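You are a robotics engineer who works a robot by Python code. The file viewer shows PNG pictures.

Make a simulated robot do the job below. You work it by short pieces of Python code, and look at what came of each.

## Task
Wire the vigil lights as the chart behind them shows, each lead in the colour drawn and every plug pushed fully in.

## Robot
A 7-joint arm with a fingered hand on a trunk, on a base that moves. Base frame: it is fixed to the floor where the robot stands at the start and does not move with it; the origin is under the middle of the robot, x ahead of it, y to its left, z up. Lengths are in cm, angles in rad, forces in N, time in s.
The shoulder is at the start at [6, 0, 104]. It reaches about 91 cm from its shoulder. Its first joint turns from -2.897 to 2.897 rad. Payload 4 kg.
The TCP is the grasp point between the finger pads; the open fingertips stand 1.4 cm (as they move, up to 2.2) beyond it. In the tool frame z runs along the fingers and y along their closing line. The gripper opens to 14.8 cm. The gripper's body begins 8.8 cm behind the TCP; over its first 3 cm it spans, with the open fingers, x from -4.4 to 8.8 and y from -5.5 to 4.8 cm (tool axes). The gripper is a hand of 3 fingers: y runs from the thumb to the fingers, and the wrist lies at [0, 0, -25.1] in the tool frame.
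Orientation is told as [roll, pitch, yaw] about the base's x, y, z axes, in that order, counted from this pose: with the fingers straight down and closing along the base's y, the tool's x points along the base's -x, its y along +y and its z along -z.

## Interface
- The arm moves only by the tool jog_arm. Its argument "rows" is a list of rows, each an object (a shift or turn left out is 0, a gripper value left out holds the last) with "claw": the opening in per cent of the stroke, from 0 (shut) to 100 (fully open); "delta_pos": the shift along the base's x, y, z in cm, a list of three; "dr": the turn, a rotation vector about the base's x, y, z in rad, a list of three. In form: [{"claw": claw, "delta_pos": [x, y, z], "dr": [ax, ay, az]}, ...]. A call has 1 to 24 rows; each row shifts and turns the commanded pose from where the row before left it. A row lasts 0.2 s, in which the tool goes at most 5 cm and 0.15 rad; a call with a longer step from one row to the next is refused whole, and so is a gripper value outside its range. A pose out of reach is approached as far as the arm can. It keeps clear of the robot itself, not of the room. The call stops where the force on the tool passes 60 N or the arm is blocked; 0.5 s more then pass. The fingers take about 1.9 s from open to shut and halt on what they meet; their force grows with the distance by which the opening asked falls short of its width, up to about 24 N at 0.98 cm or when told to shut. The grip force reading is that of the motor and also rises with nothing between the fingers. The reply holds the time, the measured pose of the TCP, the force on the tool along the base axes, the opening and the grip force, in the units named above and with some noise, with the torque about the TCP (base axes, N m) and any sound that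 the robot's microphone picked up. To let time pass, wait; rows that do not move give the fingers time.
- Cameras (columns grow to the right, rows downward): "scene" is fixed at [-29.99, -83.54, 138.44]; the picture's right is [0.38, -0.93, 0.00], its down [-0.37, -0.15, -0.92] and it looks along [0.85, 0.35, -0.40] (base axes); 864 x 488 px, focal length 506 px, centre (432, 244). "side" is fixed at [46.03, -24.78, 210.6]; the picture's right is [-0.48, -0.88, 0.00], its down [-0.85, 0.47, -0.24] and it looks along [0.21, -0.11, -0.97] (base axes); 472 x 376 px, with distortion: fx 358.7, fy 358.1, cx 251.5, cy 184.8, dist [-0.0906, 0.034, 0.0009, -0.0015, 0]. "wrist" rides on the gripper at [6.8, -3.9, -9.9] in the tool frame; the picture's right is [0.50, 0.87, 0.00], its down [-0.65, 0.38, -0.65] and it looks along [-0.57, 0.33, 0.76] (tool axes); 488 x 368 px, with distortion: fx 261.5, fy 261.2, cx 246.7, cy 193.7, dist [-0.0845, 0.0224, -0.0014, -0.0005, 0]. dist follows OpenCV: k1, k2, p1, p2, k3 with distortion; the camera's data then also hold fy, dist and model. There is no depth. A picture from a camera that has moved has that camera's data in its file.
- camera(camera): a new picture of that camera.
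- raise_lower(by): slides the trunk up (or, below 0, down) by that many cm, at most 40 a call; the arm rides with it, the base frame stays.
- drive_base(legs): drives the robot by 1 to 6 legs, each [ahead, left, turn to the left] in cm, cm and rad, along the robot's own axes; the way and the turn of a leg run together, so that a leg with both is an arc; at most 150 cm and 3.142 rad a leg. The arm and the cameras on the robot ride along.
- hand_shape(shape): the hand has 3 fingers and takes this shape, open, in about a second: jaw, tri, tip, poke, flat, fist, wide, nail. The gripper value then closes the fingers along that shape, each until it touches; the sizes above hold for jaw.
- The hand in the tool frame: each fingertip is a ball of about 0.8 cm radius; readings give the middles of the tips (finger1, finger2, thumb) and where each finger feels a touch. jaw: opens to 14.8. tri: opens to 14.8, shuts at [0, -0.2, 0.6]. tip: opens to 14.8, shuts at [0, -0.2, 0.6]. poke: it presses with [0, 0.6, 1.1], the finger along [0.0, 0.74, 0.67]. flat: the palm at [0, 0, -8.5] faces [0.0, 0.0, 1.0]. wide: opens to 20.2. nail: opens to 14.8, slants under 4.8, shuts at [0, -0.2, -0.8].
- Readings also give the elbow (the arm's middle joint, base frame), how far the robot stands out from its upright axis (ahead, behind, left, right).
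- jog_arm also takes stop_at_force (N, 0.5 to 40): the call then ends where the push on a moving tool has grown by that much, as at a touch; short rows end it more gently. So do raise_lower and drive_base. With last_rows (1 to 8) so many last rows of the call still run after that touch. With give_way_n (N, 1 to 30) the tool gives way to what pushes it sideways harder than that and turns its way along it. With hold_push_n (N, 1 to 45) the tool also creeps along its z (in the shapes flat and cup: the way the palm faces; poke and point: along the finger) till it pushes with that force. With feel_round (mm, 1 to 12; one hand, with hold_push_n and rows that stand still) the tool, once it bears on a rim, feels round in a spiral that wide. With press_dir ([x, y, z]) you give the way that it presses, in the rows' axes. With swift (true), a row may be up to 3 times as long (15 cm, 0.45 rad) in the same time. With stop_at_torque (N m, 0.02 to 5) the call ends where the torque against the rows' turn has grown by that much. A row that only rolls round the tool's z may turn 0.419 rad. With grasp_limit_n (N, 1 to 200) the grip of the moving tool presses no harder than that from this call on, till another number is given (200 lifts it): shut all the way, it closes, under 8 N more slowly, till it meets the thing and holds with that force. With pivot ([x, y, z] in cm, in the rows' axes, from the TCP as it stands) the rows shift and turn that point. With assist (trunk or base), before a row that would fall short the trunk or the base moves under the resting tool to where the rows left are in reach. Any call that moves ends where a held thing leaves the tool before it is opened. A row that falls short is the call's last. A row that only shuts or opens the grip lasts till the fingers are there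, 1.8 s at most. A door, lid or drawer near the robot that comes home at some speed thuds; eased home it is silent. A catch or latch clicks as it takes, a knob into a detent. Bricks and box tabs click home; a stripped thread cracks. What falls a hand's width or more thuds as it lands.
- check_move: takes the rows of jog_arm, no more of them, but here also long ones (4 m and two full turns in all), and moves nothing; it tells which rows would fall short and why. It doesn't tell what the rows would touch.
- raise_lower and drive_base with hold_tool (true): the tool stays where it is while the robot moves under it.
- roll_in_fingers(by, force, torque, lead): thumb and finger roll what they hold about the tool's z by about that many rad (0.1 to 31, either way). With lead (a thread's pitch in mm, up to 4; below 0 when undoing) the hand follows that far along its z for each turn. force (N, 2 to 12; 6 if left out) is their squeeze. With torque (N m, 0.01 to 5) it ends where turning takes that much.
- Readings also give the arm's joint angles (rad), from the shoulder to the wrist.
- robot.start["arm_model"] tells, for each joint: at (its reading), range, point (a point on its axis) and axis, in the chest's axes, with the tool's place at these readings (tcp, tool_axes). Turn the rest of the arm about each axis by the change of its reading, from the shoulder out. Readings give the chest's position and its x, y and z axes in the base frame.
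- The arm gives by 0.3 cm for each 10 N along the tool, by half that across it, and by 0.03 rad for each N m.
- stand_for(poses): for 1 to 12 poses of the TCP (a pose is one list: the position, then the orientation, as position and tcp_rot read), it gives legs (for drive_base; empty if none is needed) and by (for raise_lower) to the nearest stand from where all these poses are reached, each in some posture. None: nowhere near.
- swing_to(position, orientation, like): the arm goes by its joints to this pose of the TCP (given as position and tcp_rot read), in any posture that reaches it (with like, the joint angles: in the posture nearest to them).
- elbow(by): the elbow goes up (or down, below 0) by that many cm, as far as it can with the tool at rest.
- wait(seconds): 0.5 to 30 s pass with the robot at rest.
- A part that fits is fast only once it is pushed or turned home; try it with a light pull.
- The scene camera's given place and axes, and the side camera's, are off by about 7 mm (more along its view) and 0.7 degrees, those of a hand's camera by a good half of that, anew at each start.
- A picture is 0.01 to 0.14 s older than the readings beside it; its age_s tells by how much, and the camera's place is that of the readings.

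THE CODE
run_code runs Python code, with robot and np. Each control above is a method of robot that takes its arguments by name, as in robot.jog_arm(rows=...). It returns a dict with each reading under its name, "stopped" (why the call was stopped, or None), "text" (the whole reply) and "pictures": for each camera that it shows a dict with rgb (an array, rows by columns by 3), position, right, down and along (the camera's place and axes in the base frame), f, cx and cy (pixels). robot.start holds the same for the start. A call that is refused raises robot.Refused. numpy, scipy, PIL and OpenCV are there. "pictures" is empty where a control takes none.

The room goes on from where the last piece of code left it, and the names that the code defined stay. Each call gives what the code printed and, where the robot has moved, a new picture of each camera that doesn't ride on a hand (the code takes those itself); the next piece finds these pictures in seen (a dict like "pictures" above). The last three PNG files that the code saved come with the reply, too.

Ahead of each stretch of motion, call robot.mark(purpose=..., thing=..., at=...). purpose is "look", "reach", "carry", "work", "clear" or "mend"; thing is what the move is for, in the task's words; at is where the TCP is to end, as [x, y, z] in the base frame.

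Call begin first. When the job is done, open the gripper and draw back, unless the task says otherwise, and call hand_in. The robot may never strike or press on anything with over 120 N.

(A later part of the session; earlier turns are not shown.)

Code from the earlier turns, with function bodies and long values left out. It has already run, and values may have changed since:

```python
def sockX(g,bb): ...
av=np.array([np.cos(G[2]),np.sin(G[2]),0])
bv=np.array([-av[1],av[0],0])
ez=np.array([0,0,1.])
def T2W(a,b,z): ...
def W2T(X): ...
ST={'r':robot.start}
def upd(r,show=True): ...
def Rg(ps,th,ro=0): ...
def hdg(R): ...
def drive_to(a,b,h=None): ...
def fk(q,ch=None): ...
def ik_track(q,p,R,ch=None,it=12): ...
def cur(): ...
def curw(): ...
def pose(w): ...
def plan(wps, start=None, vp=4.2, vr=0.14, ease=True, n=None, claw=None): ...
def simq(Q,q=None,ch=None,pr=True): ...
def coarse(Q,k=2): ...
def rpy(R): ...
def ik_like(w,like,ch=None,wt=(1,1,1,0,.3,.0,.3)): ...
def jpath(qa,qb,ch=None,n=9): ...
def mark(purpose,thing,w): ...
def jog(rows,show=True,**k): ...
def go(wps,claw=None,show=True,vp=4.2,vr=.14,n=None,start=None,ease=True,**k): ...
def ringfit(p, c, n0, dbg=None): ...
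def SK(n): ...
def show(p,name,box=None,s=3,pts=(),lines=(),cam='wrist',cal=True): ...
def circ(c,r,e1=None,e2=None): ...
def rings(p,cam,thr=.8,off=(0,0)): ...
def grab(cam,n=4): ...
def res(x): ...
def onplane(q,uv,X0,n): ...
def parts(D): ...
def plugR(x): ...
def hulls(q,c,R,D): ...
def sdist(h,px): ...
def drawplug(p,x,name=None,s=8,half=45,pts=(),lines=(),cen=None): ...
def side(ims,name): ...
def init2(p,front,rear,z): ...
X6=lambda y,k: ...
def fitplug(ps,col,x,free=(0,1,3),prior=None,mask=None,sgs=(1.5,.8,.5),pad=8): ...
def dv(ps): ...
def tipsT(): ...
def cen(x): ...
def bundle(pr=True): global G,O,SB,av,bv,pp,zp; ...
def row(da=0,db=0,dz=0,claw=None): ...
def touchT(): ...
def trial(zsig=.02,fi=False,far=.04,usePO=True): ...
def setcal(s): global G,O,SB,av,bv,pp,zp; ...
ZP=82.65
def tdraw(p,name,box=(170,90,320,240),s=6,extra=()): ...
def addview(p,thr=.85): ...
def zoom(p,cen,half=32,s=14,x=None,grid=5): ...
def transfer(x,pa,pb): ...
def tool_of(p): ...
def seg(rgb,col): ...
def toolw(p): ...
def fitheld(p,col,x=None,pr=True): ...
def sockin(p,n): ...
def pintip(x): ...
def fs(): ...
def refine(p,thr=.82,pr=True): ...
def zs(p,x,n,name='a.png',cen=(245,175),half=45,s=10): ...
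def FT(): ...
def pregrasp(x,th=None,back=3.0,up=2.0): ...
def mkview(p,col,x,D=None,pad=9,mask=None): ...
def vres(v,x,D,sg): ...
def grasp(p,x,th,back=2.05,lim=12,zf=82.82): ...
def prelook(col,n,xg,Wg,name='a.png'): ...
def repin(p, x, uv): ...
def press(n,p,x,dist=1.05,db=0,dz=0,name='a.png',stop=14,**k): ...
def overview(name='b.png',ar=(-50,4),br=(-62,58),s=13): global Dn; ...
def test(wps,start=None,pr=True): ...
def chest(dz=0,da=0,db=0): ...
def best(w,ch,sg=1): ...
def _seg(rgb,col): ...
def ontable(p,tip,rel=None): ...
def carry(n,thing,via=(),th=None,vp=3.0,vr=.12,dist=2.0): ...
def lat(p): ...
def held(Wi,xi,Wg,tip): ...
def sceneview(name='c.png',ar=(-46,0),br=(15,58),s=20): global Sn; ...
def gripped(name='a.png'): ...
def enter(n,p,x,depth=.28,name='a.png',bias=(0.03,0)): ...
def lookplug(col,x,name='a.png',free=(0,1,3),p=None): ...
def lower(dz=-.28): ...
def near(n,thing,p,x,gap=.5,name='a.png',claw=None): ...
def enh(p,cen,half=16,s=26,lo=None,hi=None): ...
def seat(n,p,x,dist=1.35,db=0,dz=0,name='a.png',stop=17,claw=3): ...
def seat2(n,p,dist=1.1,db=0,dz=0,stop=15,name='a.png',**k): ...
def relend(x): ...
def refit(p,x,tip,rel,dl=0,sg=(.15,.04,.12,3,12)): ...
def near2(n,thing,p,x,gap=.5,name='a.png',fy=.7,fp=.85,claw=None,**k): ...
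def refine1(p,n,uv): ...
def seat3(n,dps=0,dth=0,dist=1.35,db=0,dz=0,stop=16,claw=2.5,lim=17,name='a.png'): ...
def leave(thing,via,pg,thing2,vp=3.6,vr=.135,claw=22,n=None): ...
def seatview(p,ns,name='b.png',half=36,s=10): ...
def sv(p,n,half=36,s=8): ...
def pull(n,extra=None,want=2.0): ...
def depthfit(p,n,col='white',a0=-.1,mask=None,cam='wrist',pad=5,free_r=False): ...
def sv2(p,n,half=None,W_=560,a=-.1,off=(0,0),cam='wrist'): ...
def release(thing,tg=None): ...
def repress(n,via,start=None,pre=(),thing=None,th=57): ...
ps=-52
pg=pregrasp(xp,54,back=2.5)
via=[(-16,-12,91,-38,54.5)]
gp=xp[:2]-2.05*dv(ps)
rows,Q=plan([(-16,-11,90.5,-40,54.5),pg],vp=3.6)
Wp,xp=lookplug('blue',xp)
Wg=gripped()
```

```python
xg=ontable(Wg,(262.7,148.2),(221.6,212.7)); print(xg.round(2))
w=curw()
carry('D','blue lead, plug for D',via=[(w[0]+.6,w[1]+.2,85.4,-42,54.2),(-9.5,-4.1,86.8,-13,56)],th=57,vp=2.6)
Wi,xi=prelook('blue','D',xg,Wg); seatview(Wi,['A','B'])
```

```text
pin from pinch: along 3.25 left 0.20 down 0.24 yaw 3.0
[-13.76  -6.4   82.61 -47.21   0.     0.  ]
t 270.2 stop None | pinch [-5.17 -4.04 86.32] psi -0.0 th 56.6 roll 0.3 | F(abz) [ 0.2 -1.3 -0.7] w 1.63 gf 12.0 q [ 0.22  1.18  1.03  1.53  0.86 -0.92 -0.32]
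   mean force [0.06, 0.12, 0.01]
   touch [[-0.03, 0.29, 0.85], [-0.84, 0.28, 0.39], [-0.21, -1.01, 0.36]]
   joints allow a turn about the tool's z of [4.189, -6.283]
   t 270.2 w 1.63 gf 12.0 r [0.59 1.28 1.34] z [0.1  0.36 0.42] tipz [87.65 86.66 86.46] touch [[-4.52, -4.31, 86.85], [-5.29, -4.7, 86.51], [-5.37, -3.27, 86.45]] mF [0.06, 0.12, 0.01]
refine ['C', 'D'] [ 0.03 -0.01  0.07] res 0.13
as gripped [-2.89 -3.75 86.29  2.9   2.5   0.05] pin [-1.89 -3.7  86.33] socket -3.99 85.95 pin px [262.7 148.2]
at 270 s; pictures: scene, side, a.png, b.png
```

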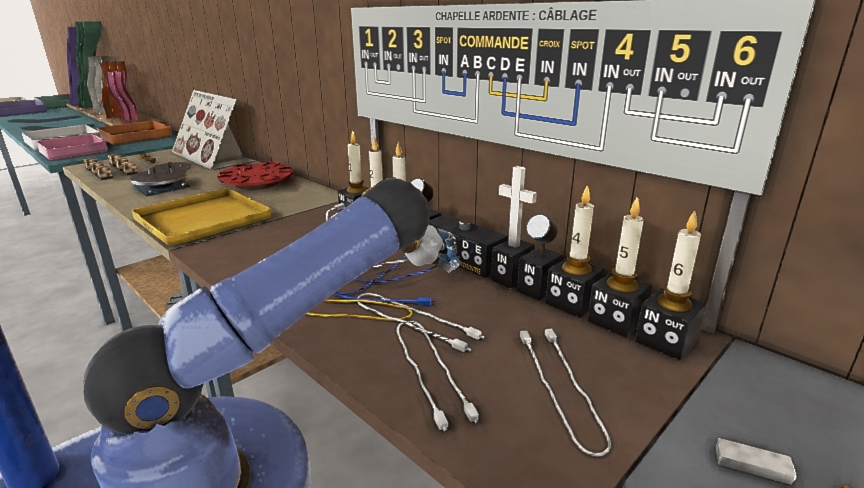

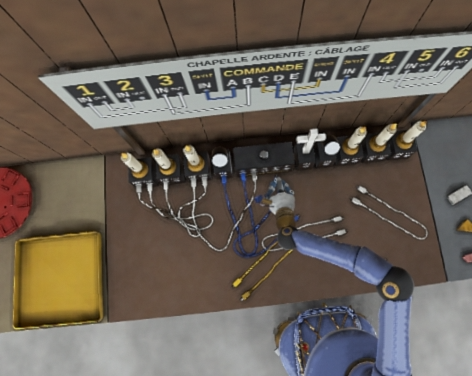

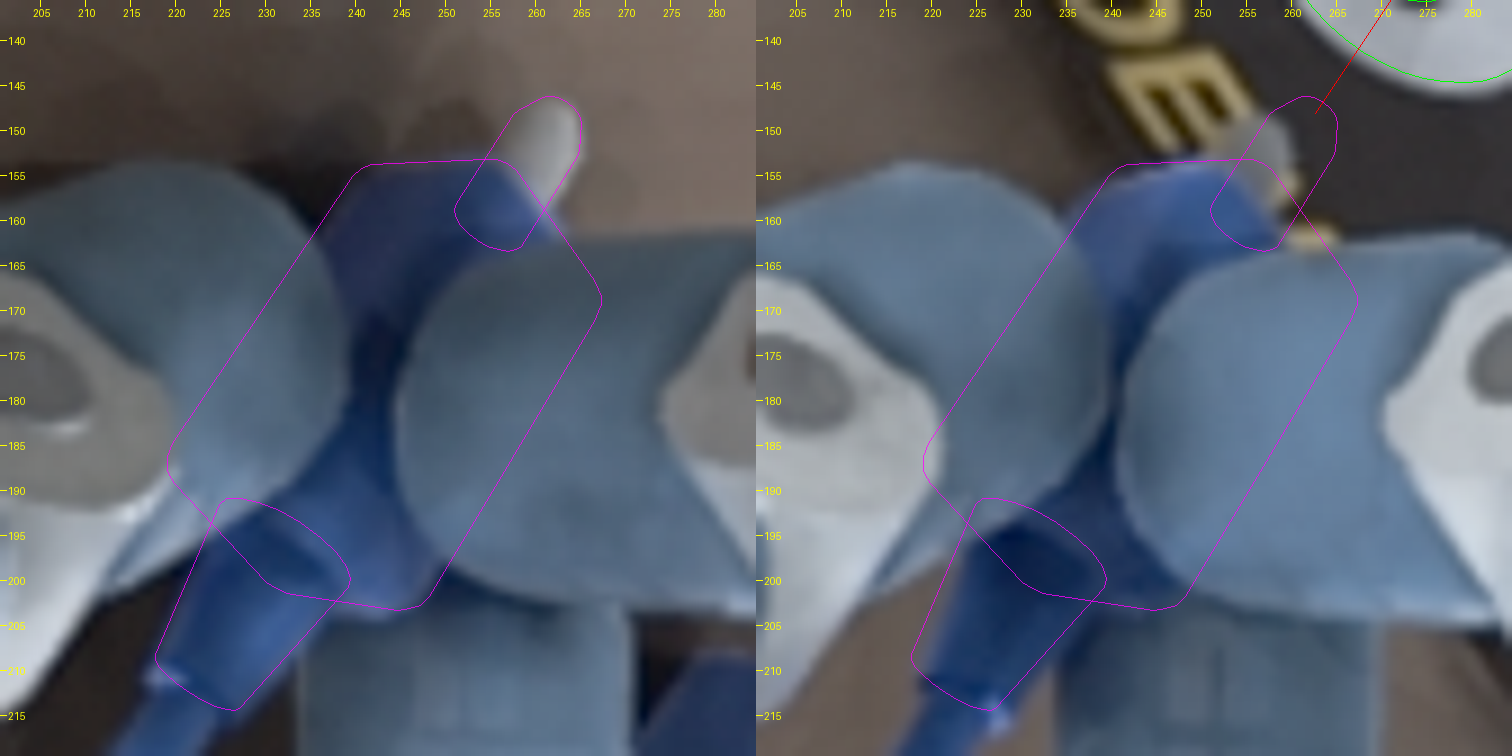

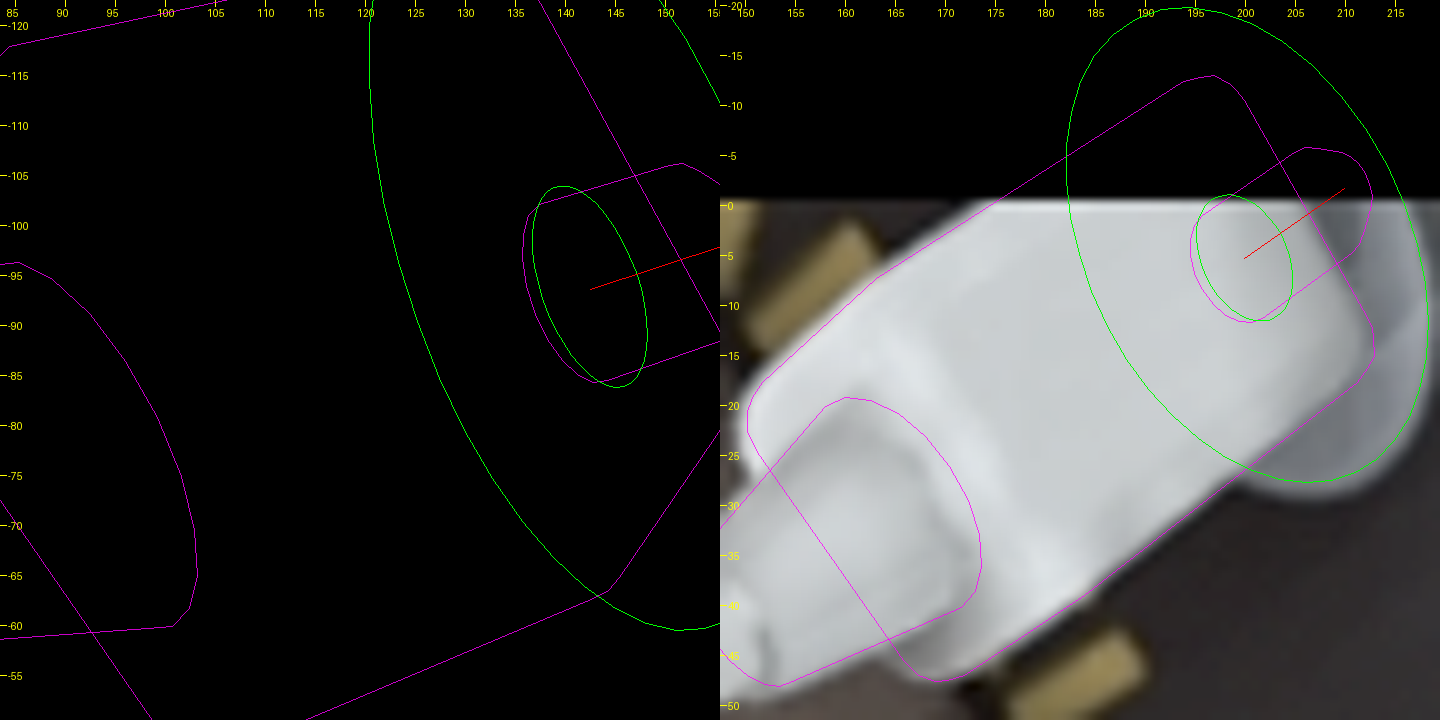

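```python
print(lat(Wi)-lat(Wg)); xi=refit(Wi,xi,(256.9,149.9),(223.3,213.7),dl=-.03)
Wn,xn=near2('D','blue lead into D',Wi,xi); enh(Wn,(256,150),18,22).save('b.png')
```

```text
-0.015735571585149828
change slide/lat/up/yaw/pitch [-0.11  0.   -0.03  0.66 -6.13] pose [-3.   -3.76 86.01  3.56 -3.63  0.05] pin [-2.   -3.7  85.95] +- [0.04 0.04 0.06] from pinch [ 3.15  0.2  -0.48] res [ 0.   0.   0.1 -0.1]
shift [ 1.47 -0.15 -0.17] turn -2.5 3.1
t 271.5 stop None | pinch [-3.68 -4.17 86.27] psi -2.5 th 59.8 roll 0.1 | F(abz) [ 0.7 -0.7  0.3] w 1.65 gf 11.8 q [ 0.19  1.23  1.02  1.48  0.78 -0.97 -0.27]
   touch [[-0.03, 0.27, 0.86], [-0.83, 0.34, 0.35], [-0.19, -1.0, 0.35]]
   joints allow a turn about the tool's z of [4.014, -6.283]
   t 271.5 w 1.65 gf 11.8 r [0.51 1.28 1.45] z [0.21 0.36 0.52] tipz [87.49 86.61 86.27] touch [[-3.08, -4.45, 86.82], [-3.87, -4.88, 86.51], [-3.86, -3.39, 86.41]] mF None
refine ['C', 'D', 'X'] [0.04 0.07 0.05] res 0.80
plug [-1.46 -4.14 86.    0.99 -0.35 -0.41] pin [-0.46 -4.12 85.99] socket -3.99 85.95 pin px [256.9 149.9] rel px [223.4 213.6]
at 272 s; pictures: scene, side, a.png, b.png
```

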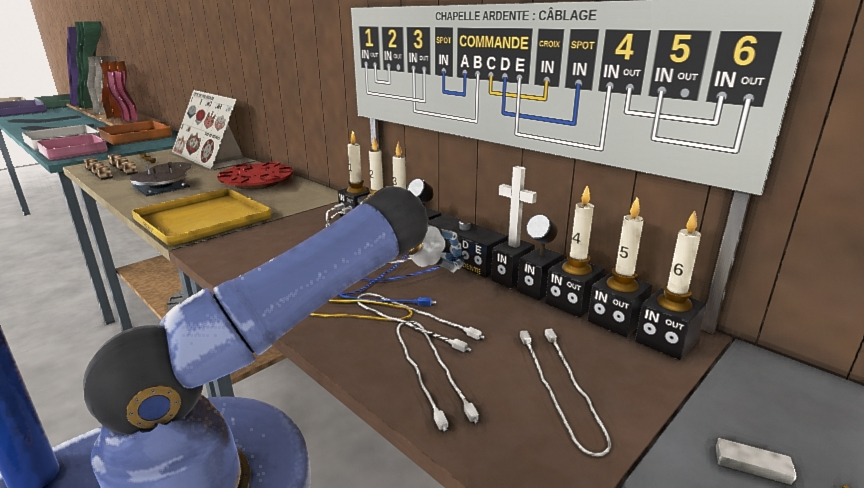

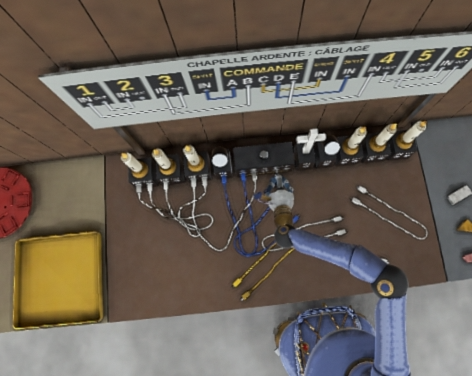

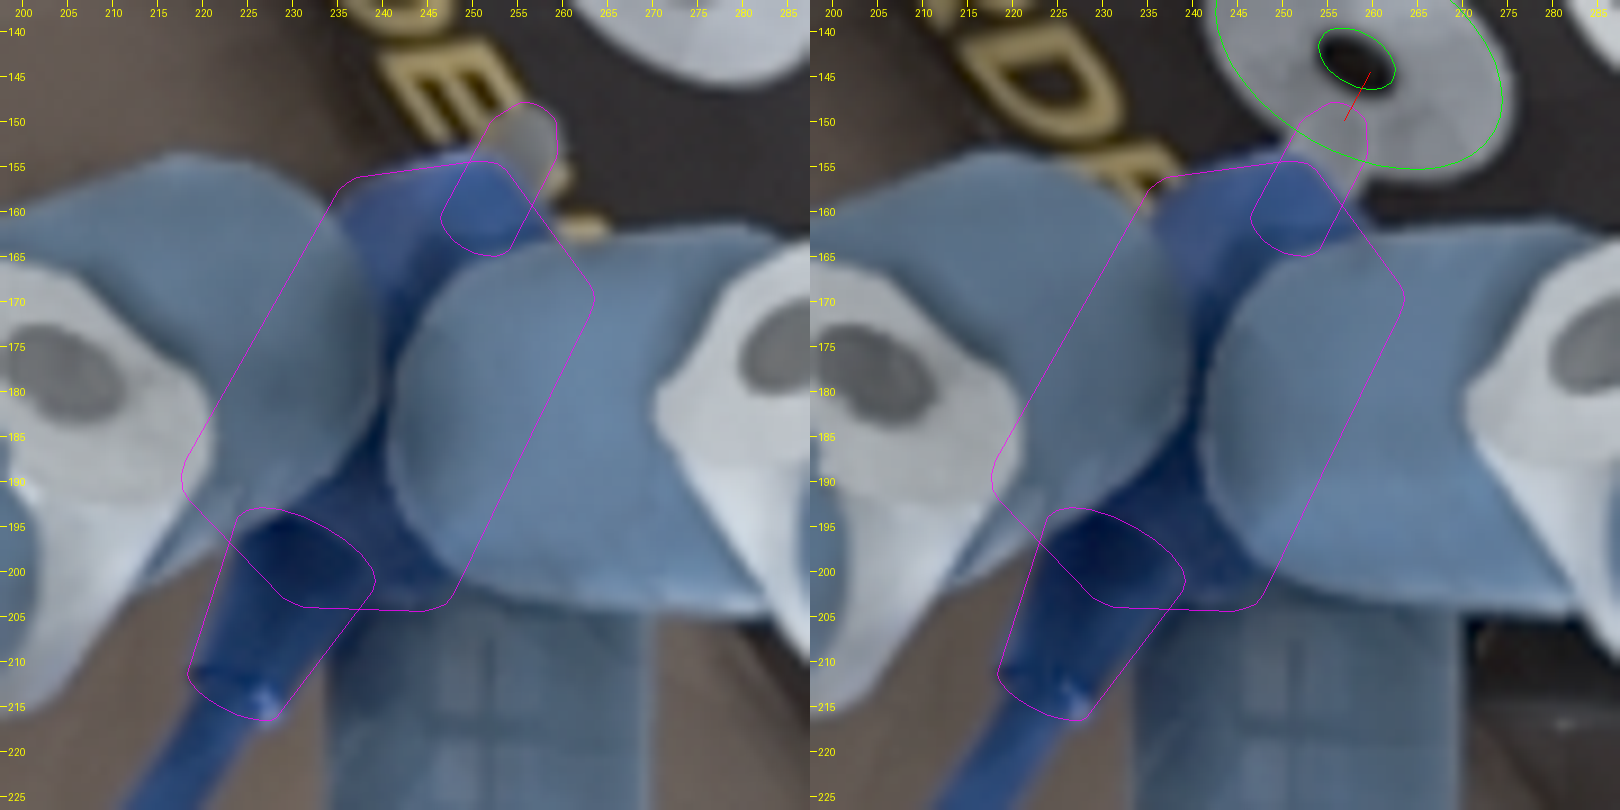

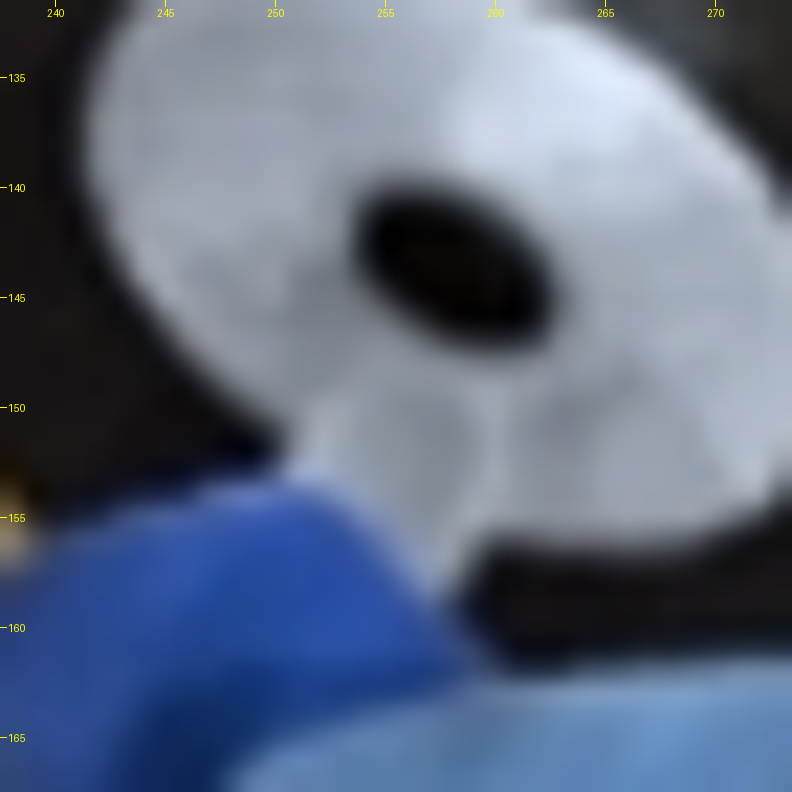

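```python
Wn2=refine1(Wn,'D',(258.2,143.7)); xn2=transfer(xi,Wi,Wn2); xn2=repin(Wn2,xn2,(257.4,149.7))
We,xe=enter('D',Wn2,xn2,bias=(0.0,0.02)); side([enh(We,(255,153),18,22)],'b.png')
```

```text
refine1 [0.02 0.02 0.01]
shift [ 0.43  0.11 -0.06]
t 273.8 stop None | pinch [-3.2  -3.98 86.18] psi -2.6 th 59.9 roll 0.2 | F(abz) [-1.5 -0.4  0.4] w 1.75 gf 12.1 q [ 0.18  1.23  1.01  1.45  0.79 -0.96 -0.28]
   mean force [-1.18, 0.79, 0.37]
   touch [[-0.17, 0.21, 0.67], [-0.88, 0.19, 0.39], [-0.23, -1.02, 0.4]]
   joints allow a turn about the tool's z of [4.014, -6.283]
   t 273.8 w 1.75 gf 12.1 r [0.33 1.3  1.47] z [-0.01  0.33  0.41] tipz [87.36 86.42 86.31] touch [[-2.83, -4.26, 86.7], [-3.4, -4.58, 86.3], [-3.35, -3.2, 86.26]] mF [-1.18, 0.79, 0.37]
F [-1.4  0.3  0.4]
refine ['C', 'X'] [0.11 0.03 0.04] res 0.31
pin [ 0.11 -3.95 85.99]
at 274 s; pictures: scene, side, a.png, b.png
```

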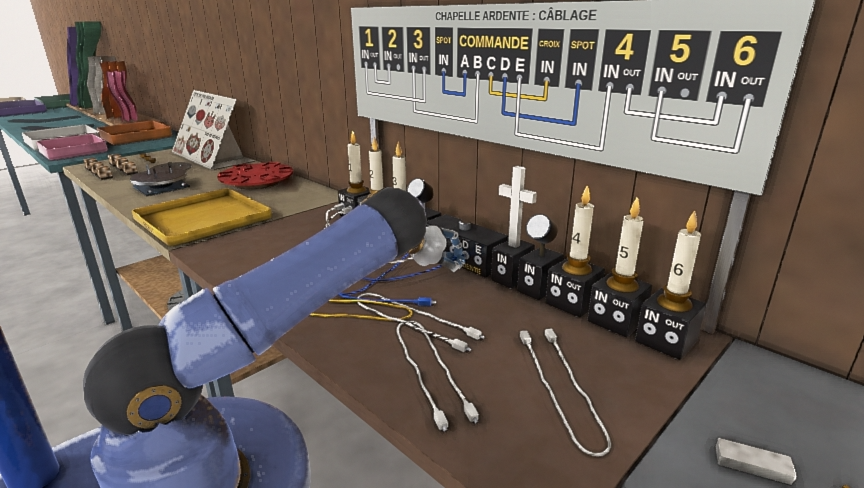

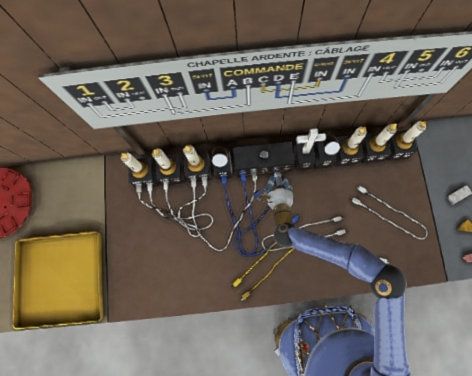

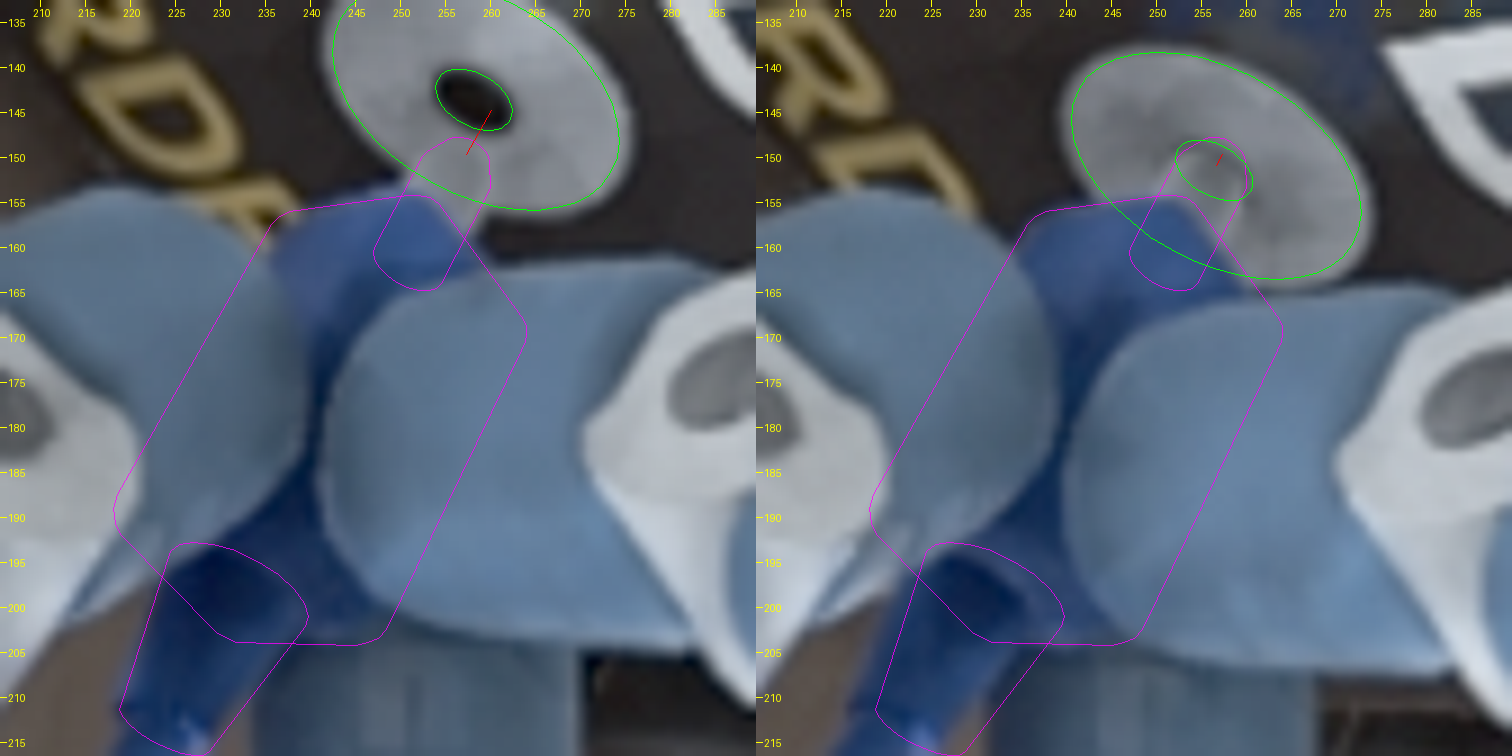

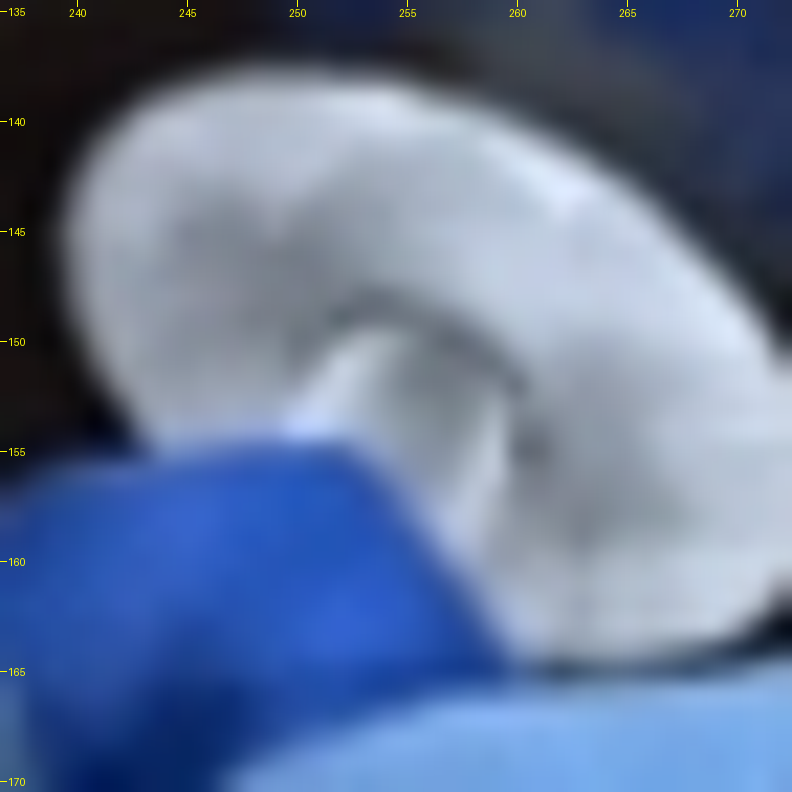

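```python
def pull(n=None,extra=None,want=1.6):
    r=jog([row() for i in range(8)],False,hold_push_n=want,press_dir=[float(v) for v in -av]); print('pull',FT(),np.round([np.dot(r['contact_force'],v) for v in (av,bv,ez)],1),r.get('heard'),curw().round(2))
def seat3(n,dps=0,dth=0,dist=1.35,db=0,dz=0,stop=17,claw=2.5,lim=17,name='a.png'):
    w=curw(); rows=[row(claw=claw),row()] if claw is not None else []
    if dps or dth:
        L=-w[0]; d=np.array([.06,-L*np.radians(dps),-L*np.radians(dth)]); ST['psi']=w[3]
        r_,Q=plan([w+np.r_[d,dps,dth,0]],n=3); rows+=r_
    m=int(np.ceil(dist/.14)); r=jog(rows+[row(dist/m,db/m,dz/m) for i in range(m)]+[row(),row(),row()],stop_at_force=stop,grasp_limit_n=lim); fs(); print('F',FT(),'heard',r.get('heard'))
    p2=refine(grab('wrist',2),.8); ims=[enh(p2,(243,182),42,9)]
    if r.get('heard') and 'snap' in str(r.get('heard')) and FT()[0]<-12:
        pull(); p3=refine(grab('wrist',2),.8,False); ims.append(enh(p3,(243,182),42,9))
    side(ims,name); return p2
Ws=seat3('D',dist=1.5,dz=.05)
```

```text
t 277.5 stop None | pinch [-2.15 -3.99 86.41] psi -2.7 th 59.7 roll 0.1 | F(abz) [-15.   -2.3   0.6] w 1.87 gf 16.6 q [ 0.16  1.25  1.01  1.39  0.81 -0.93 -0.32]
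   mean force [-14.75, 3.7, 1.45]
   touch [[-0.19, 0.31, 0.75], [-0.91, 0.28, 0.36], [-0.15, -0.88, 0.4]]
   joints allow a turn about the tool's z of [4.189, -6.283]
   heard snap
   t 277.5 w 1.87 gf 16.6 r [0.28 1.3  1.35] z [-0.12  0.33  0.44] tipz [87.6  86.65 86.49] touch [[-1.7, -4.38, 86.91], [-2.37, -4.68, 86.56], [-2.23, -3.3, 86.61]] mF [-14.75, 3.7, 1.45]
F [-15.   -2.3   1.4] heard snap
refine ['C', 'X'] [-0.03  0.03  0.04] res 0.13
pull [ 1.2 -0.3  1.2] [ 3.6 -0.5  1.8] None [-2.34 -4.09 86.11 -2.59 60.06  0.17]
at 279 s; pictures: scene, side, a.png
```

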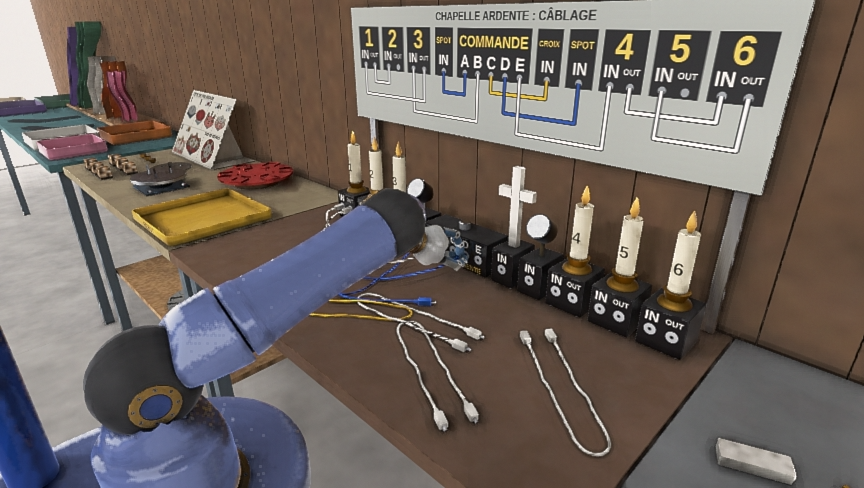

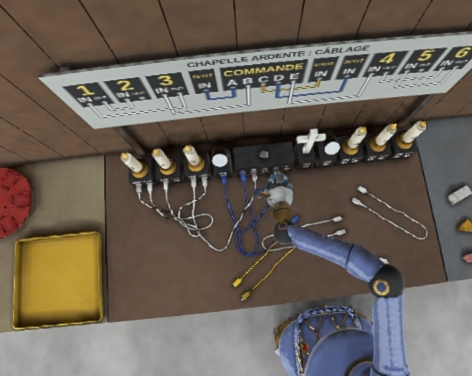

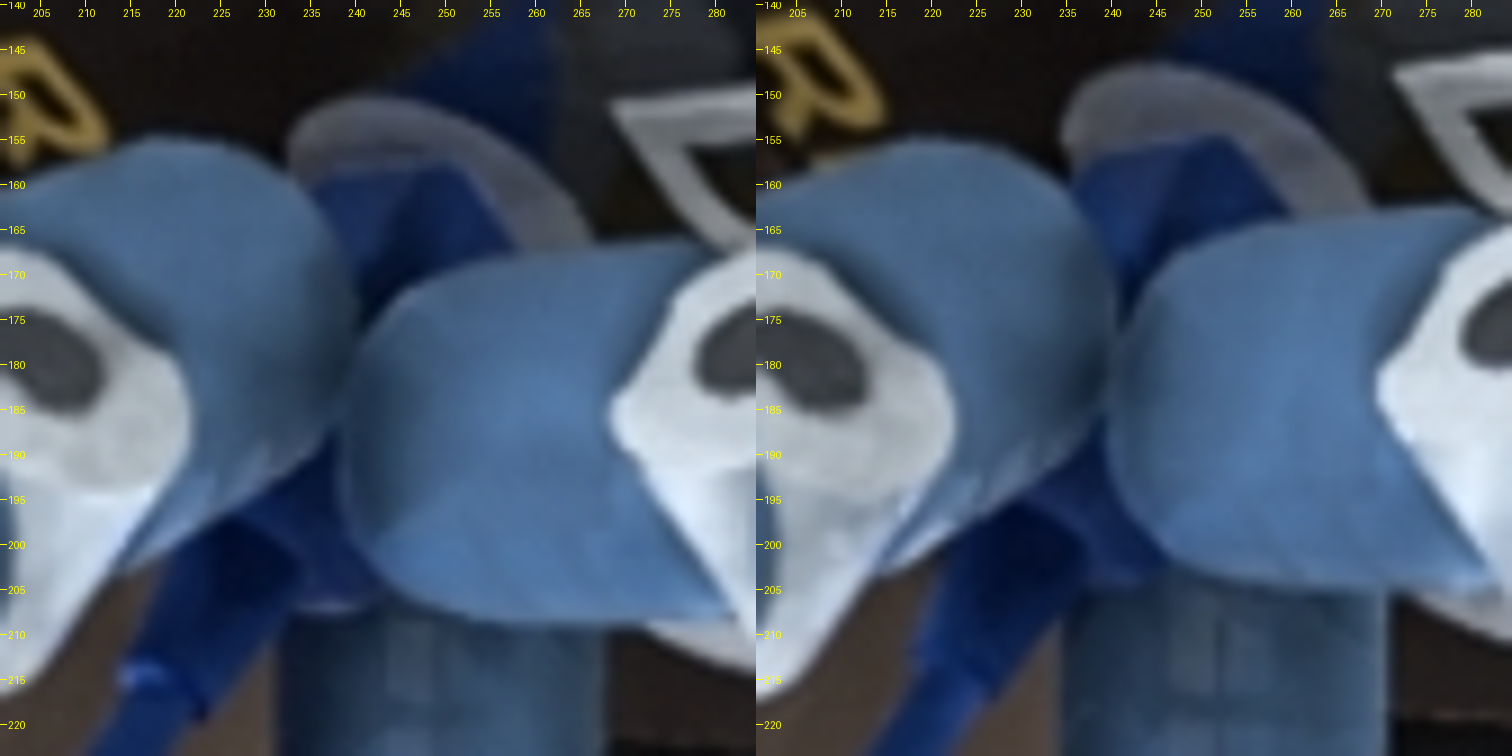

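```python
def pull(n=None,extra=None,want=1.1):
    r=jog([row() for i in range(7)],False,hold_push_n=want,press_dir=[float(v) for v in -av]); print('pull',FT(),np.round([np.dot(r['contact_force'],v) for v in (av,bv,ez)],1),r.get('heard'),curw().round(2))
_=overview('b.png',ar=(-46,2),br=(-32,20),s=18); _=sceneview('c.png',ar=(-36,0),br=(-32,10),s=22)
```

```text
at 279 s; pictures: b.png, c.png
```

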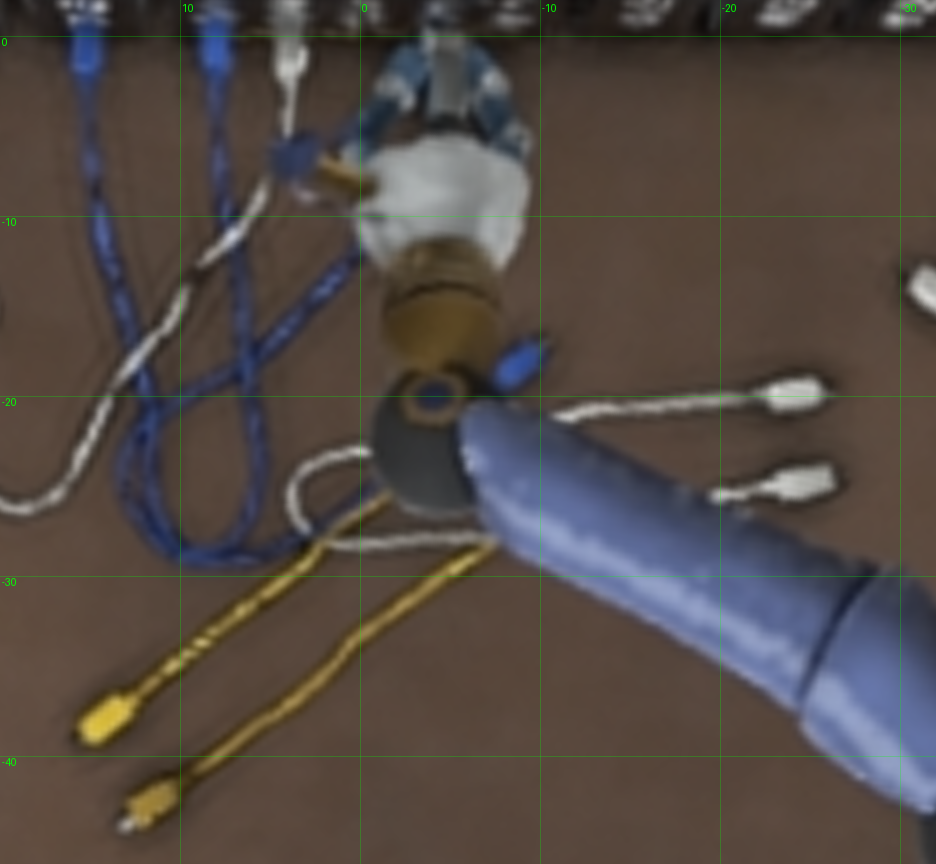

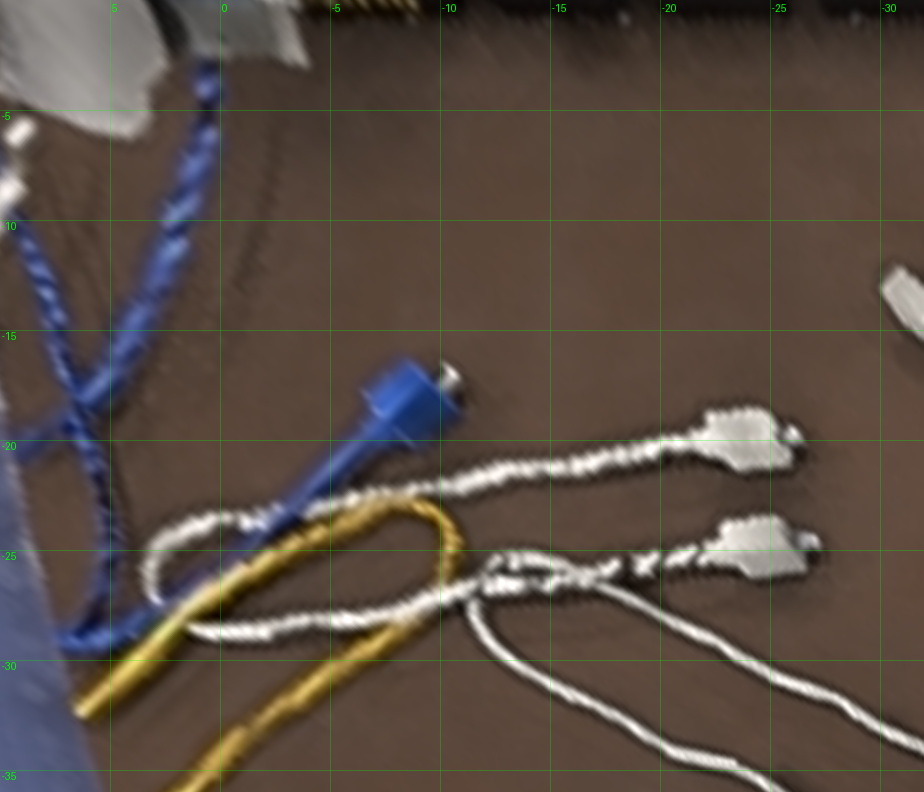

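```python
ps=-50; xp=np.array([*(np.array([-18.2,-8.9])+1.3*dv(ps)),ZP,ps,0,0]); pg=pregrasp(xp,53.5,back=2.5); print(np.round(pg,1))
via=[(-11,-4.5,89.5,-15,56),(-19,-5.5,87.5,-42,54)]
ST['psi']=curw()[3]; rows,Q=plan(via+[pg]); t=robot.check_move(rows=coarse(Q,1))['text'].split('fingertips')[0]; print(t)
if 'every row' in t:
    leave('blue lead into D',via,pg,'blue lead, plug for right SPOT',claw=21,n='D',vp=3.2); Wp,xp=lookplug('blue',xp)
```

```text
[-20.3  -6.4  84.9 -50.   53.5]
every row is in reach

t 282.8 stop None | pinch [-20.37  -6.45  84.7 ] psi -49.7 th 53.2 roll 0.2 | F(abz) [ 0.7 -0.  -0.3] w 3.04 gf 0.1 q [-0.06  1.21  1.04  1.5   1.31 -1.74  0.25]
   joints allow a turn about the tool's z of [2.793, -3.142]
plug [-17.57  -9.81  82.65 -50.58   0.     0.  ] rms 0.05 tool(cam) [-20.28  -6.52  84.79 -49.86  53.33   0.16] read [-20.37  -6.45  84.7  -49.71  53.19   0.23]
model pin px [258.8 132.2] relief end px [220.5 180.9]
at 283 s; pictures: scene, side, c.png, a.png
```

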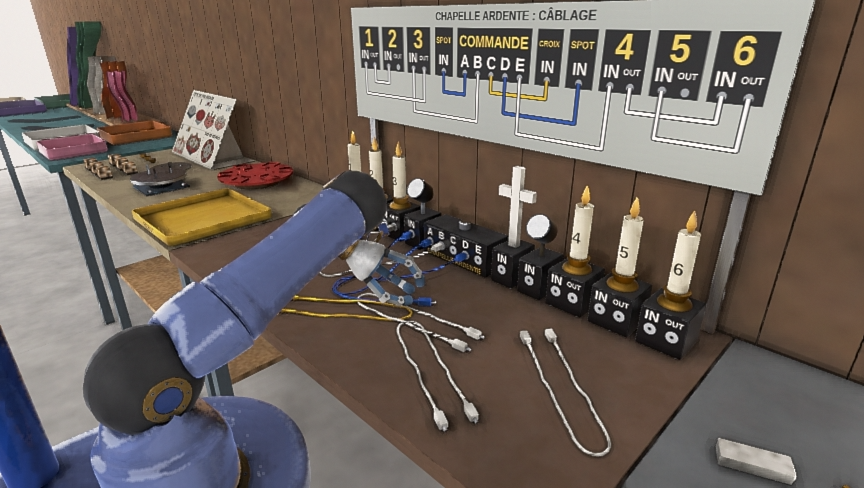

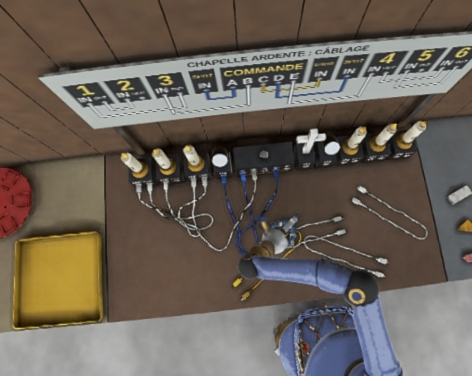

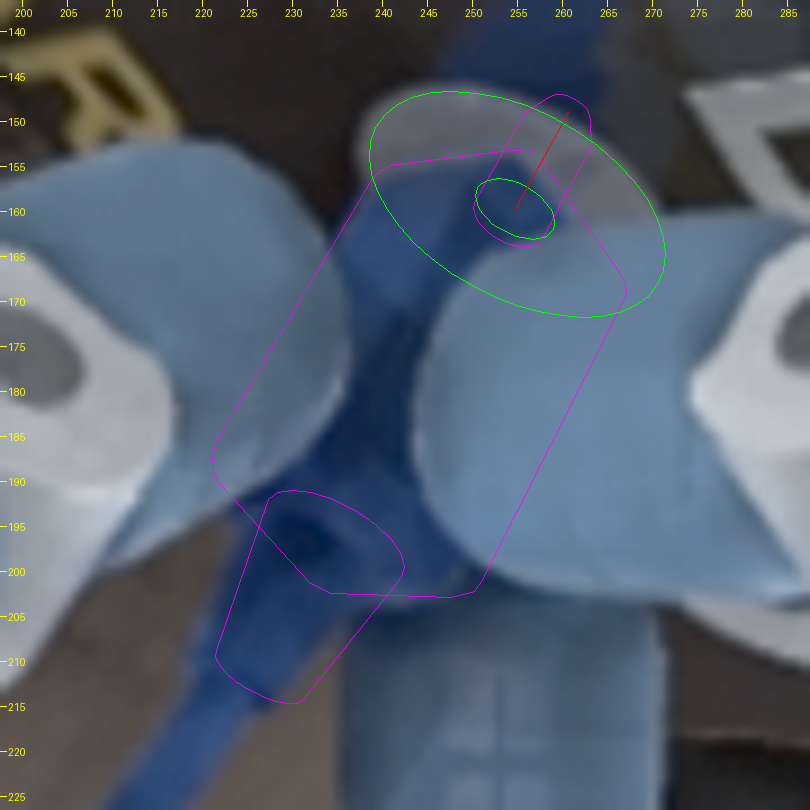

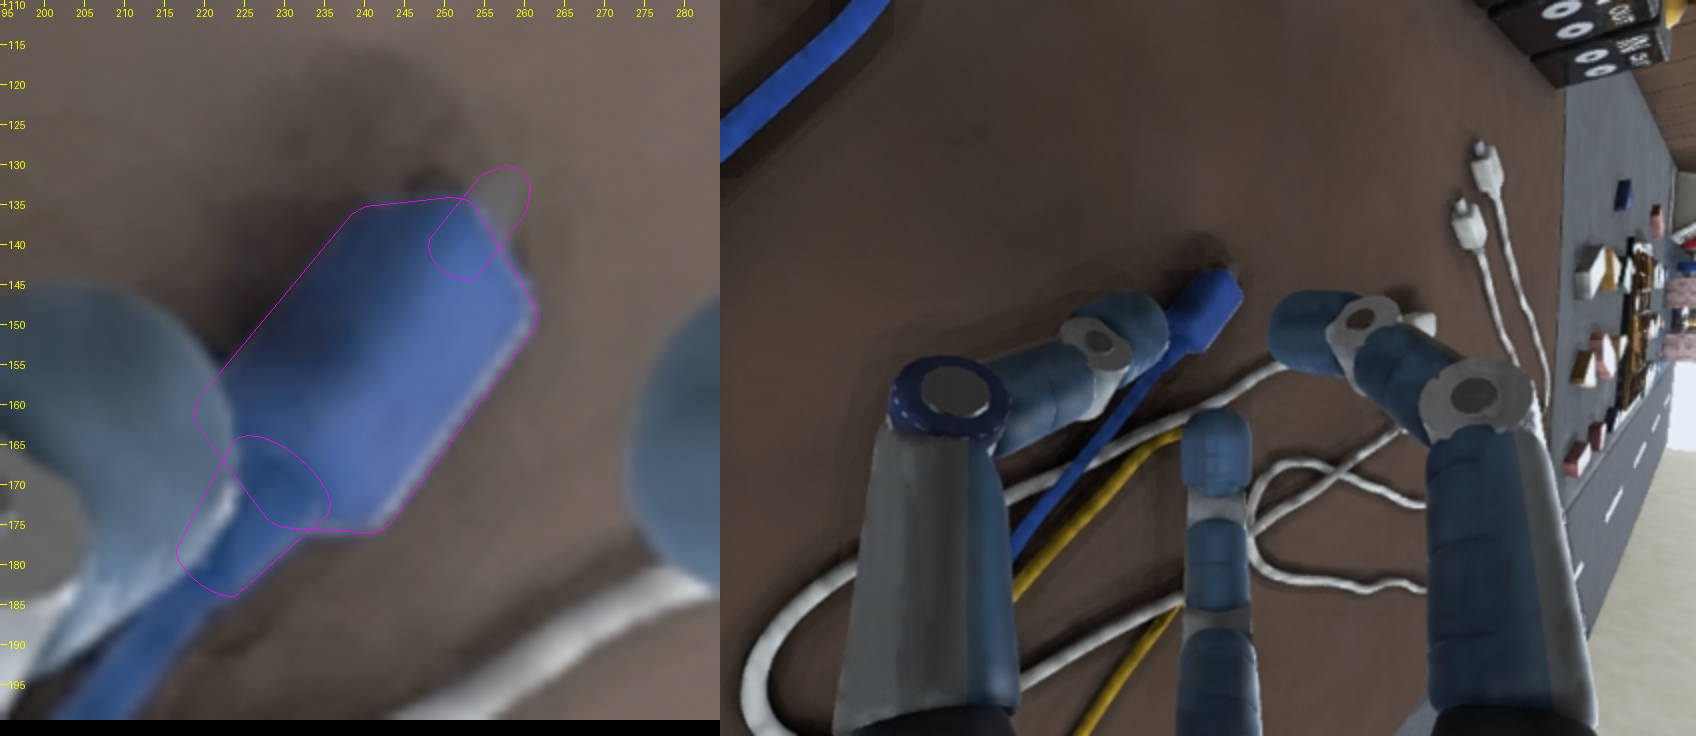

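```python
grasp(Wp,xp,53.5,back=2.05,zf=82.82); Wg=gripped(); enh(Wg,(238,185),45,9).save('b.png')
```

```text
t 285.5 stop None | pinch [-19.06  -7.95  83.1 ] psi -50.5 th 53.3 roll -0.3 | F(abz) [-0.7 -0.3  1.8] w 1.22 gf 6.9 q [-0.05  1.24  1.01  1.47  1.29 -1.71  0.24]
   mean force [-0.23, 0.0, 1.34]
   touch [[-0.03, 0.25, 1.0], [-0.87, 0.52, 0.53], [-0.21, -0.87, 0.63]]
   joints allow a turn about the tool's z of [2.793, -3.142]
   t 285.5 w 1.22 gf 6.9 r [0.49 1.67 1.26] z [0.23 0.46 0.64] tipz [84.25 83.3  83.11] touch [[-18.73, -8.71, 83.48], [-19.7, -8.56, 83.29], [-18.52, -7.59, 83.13]] mF [-0.23, 0.0, 1.34]
[-0.2 -0.1  1.3]
model pin px [263.4 151.8] relief end px [220.1 212.1]
at 285 s; pictures: scene, side, a.png, b.png
```

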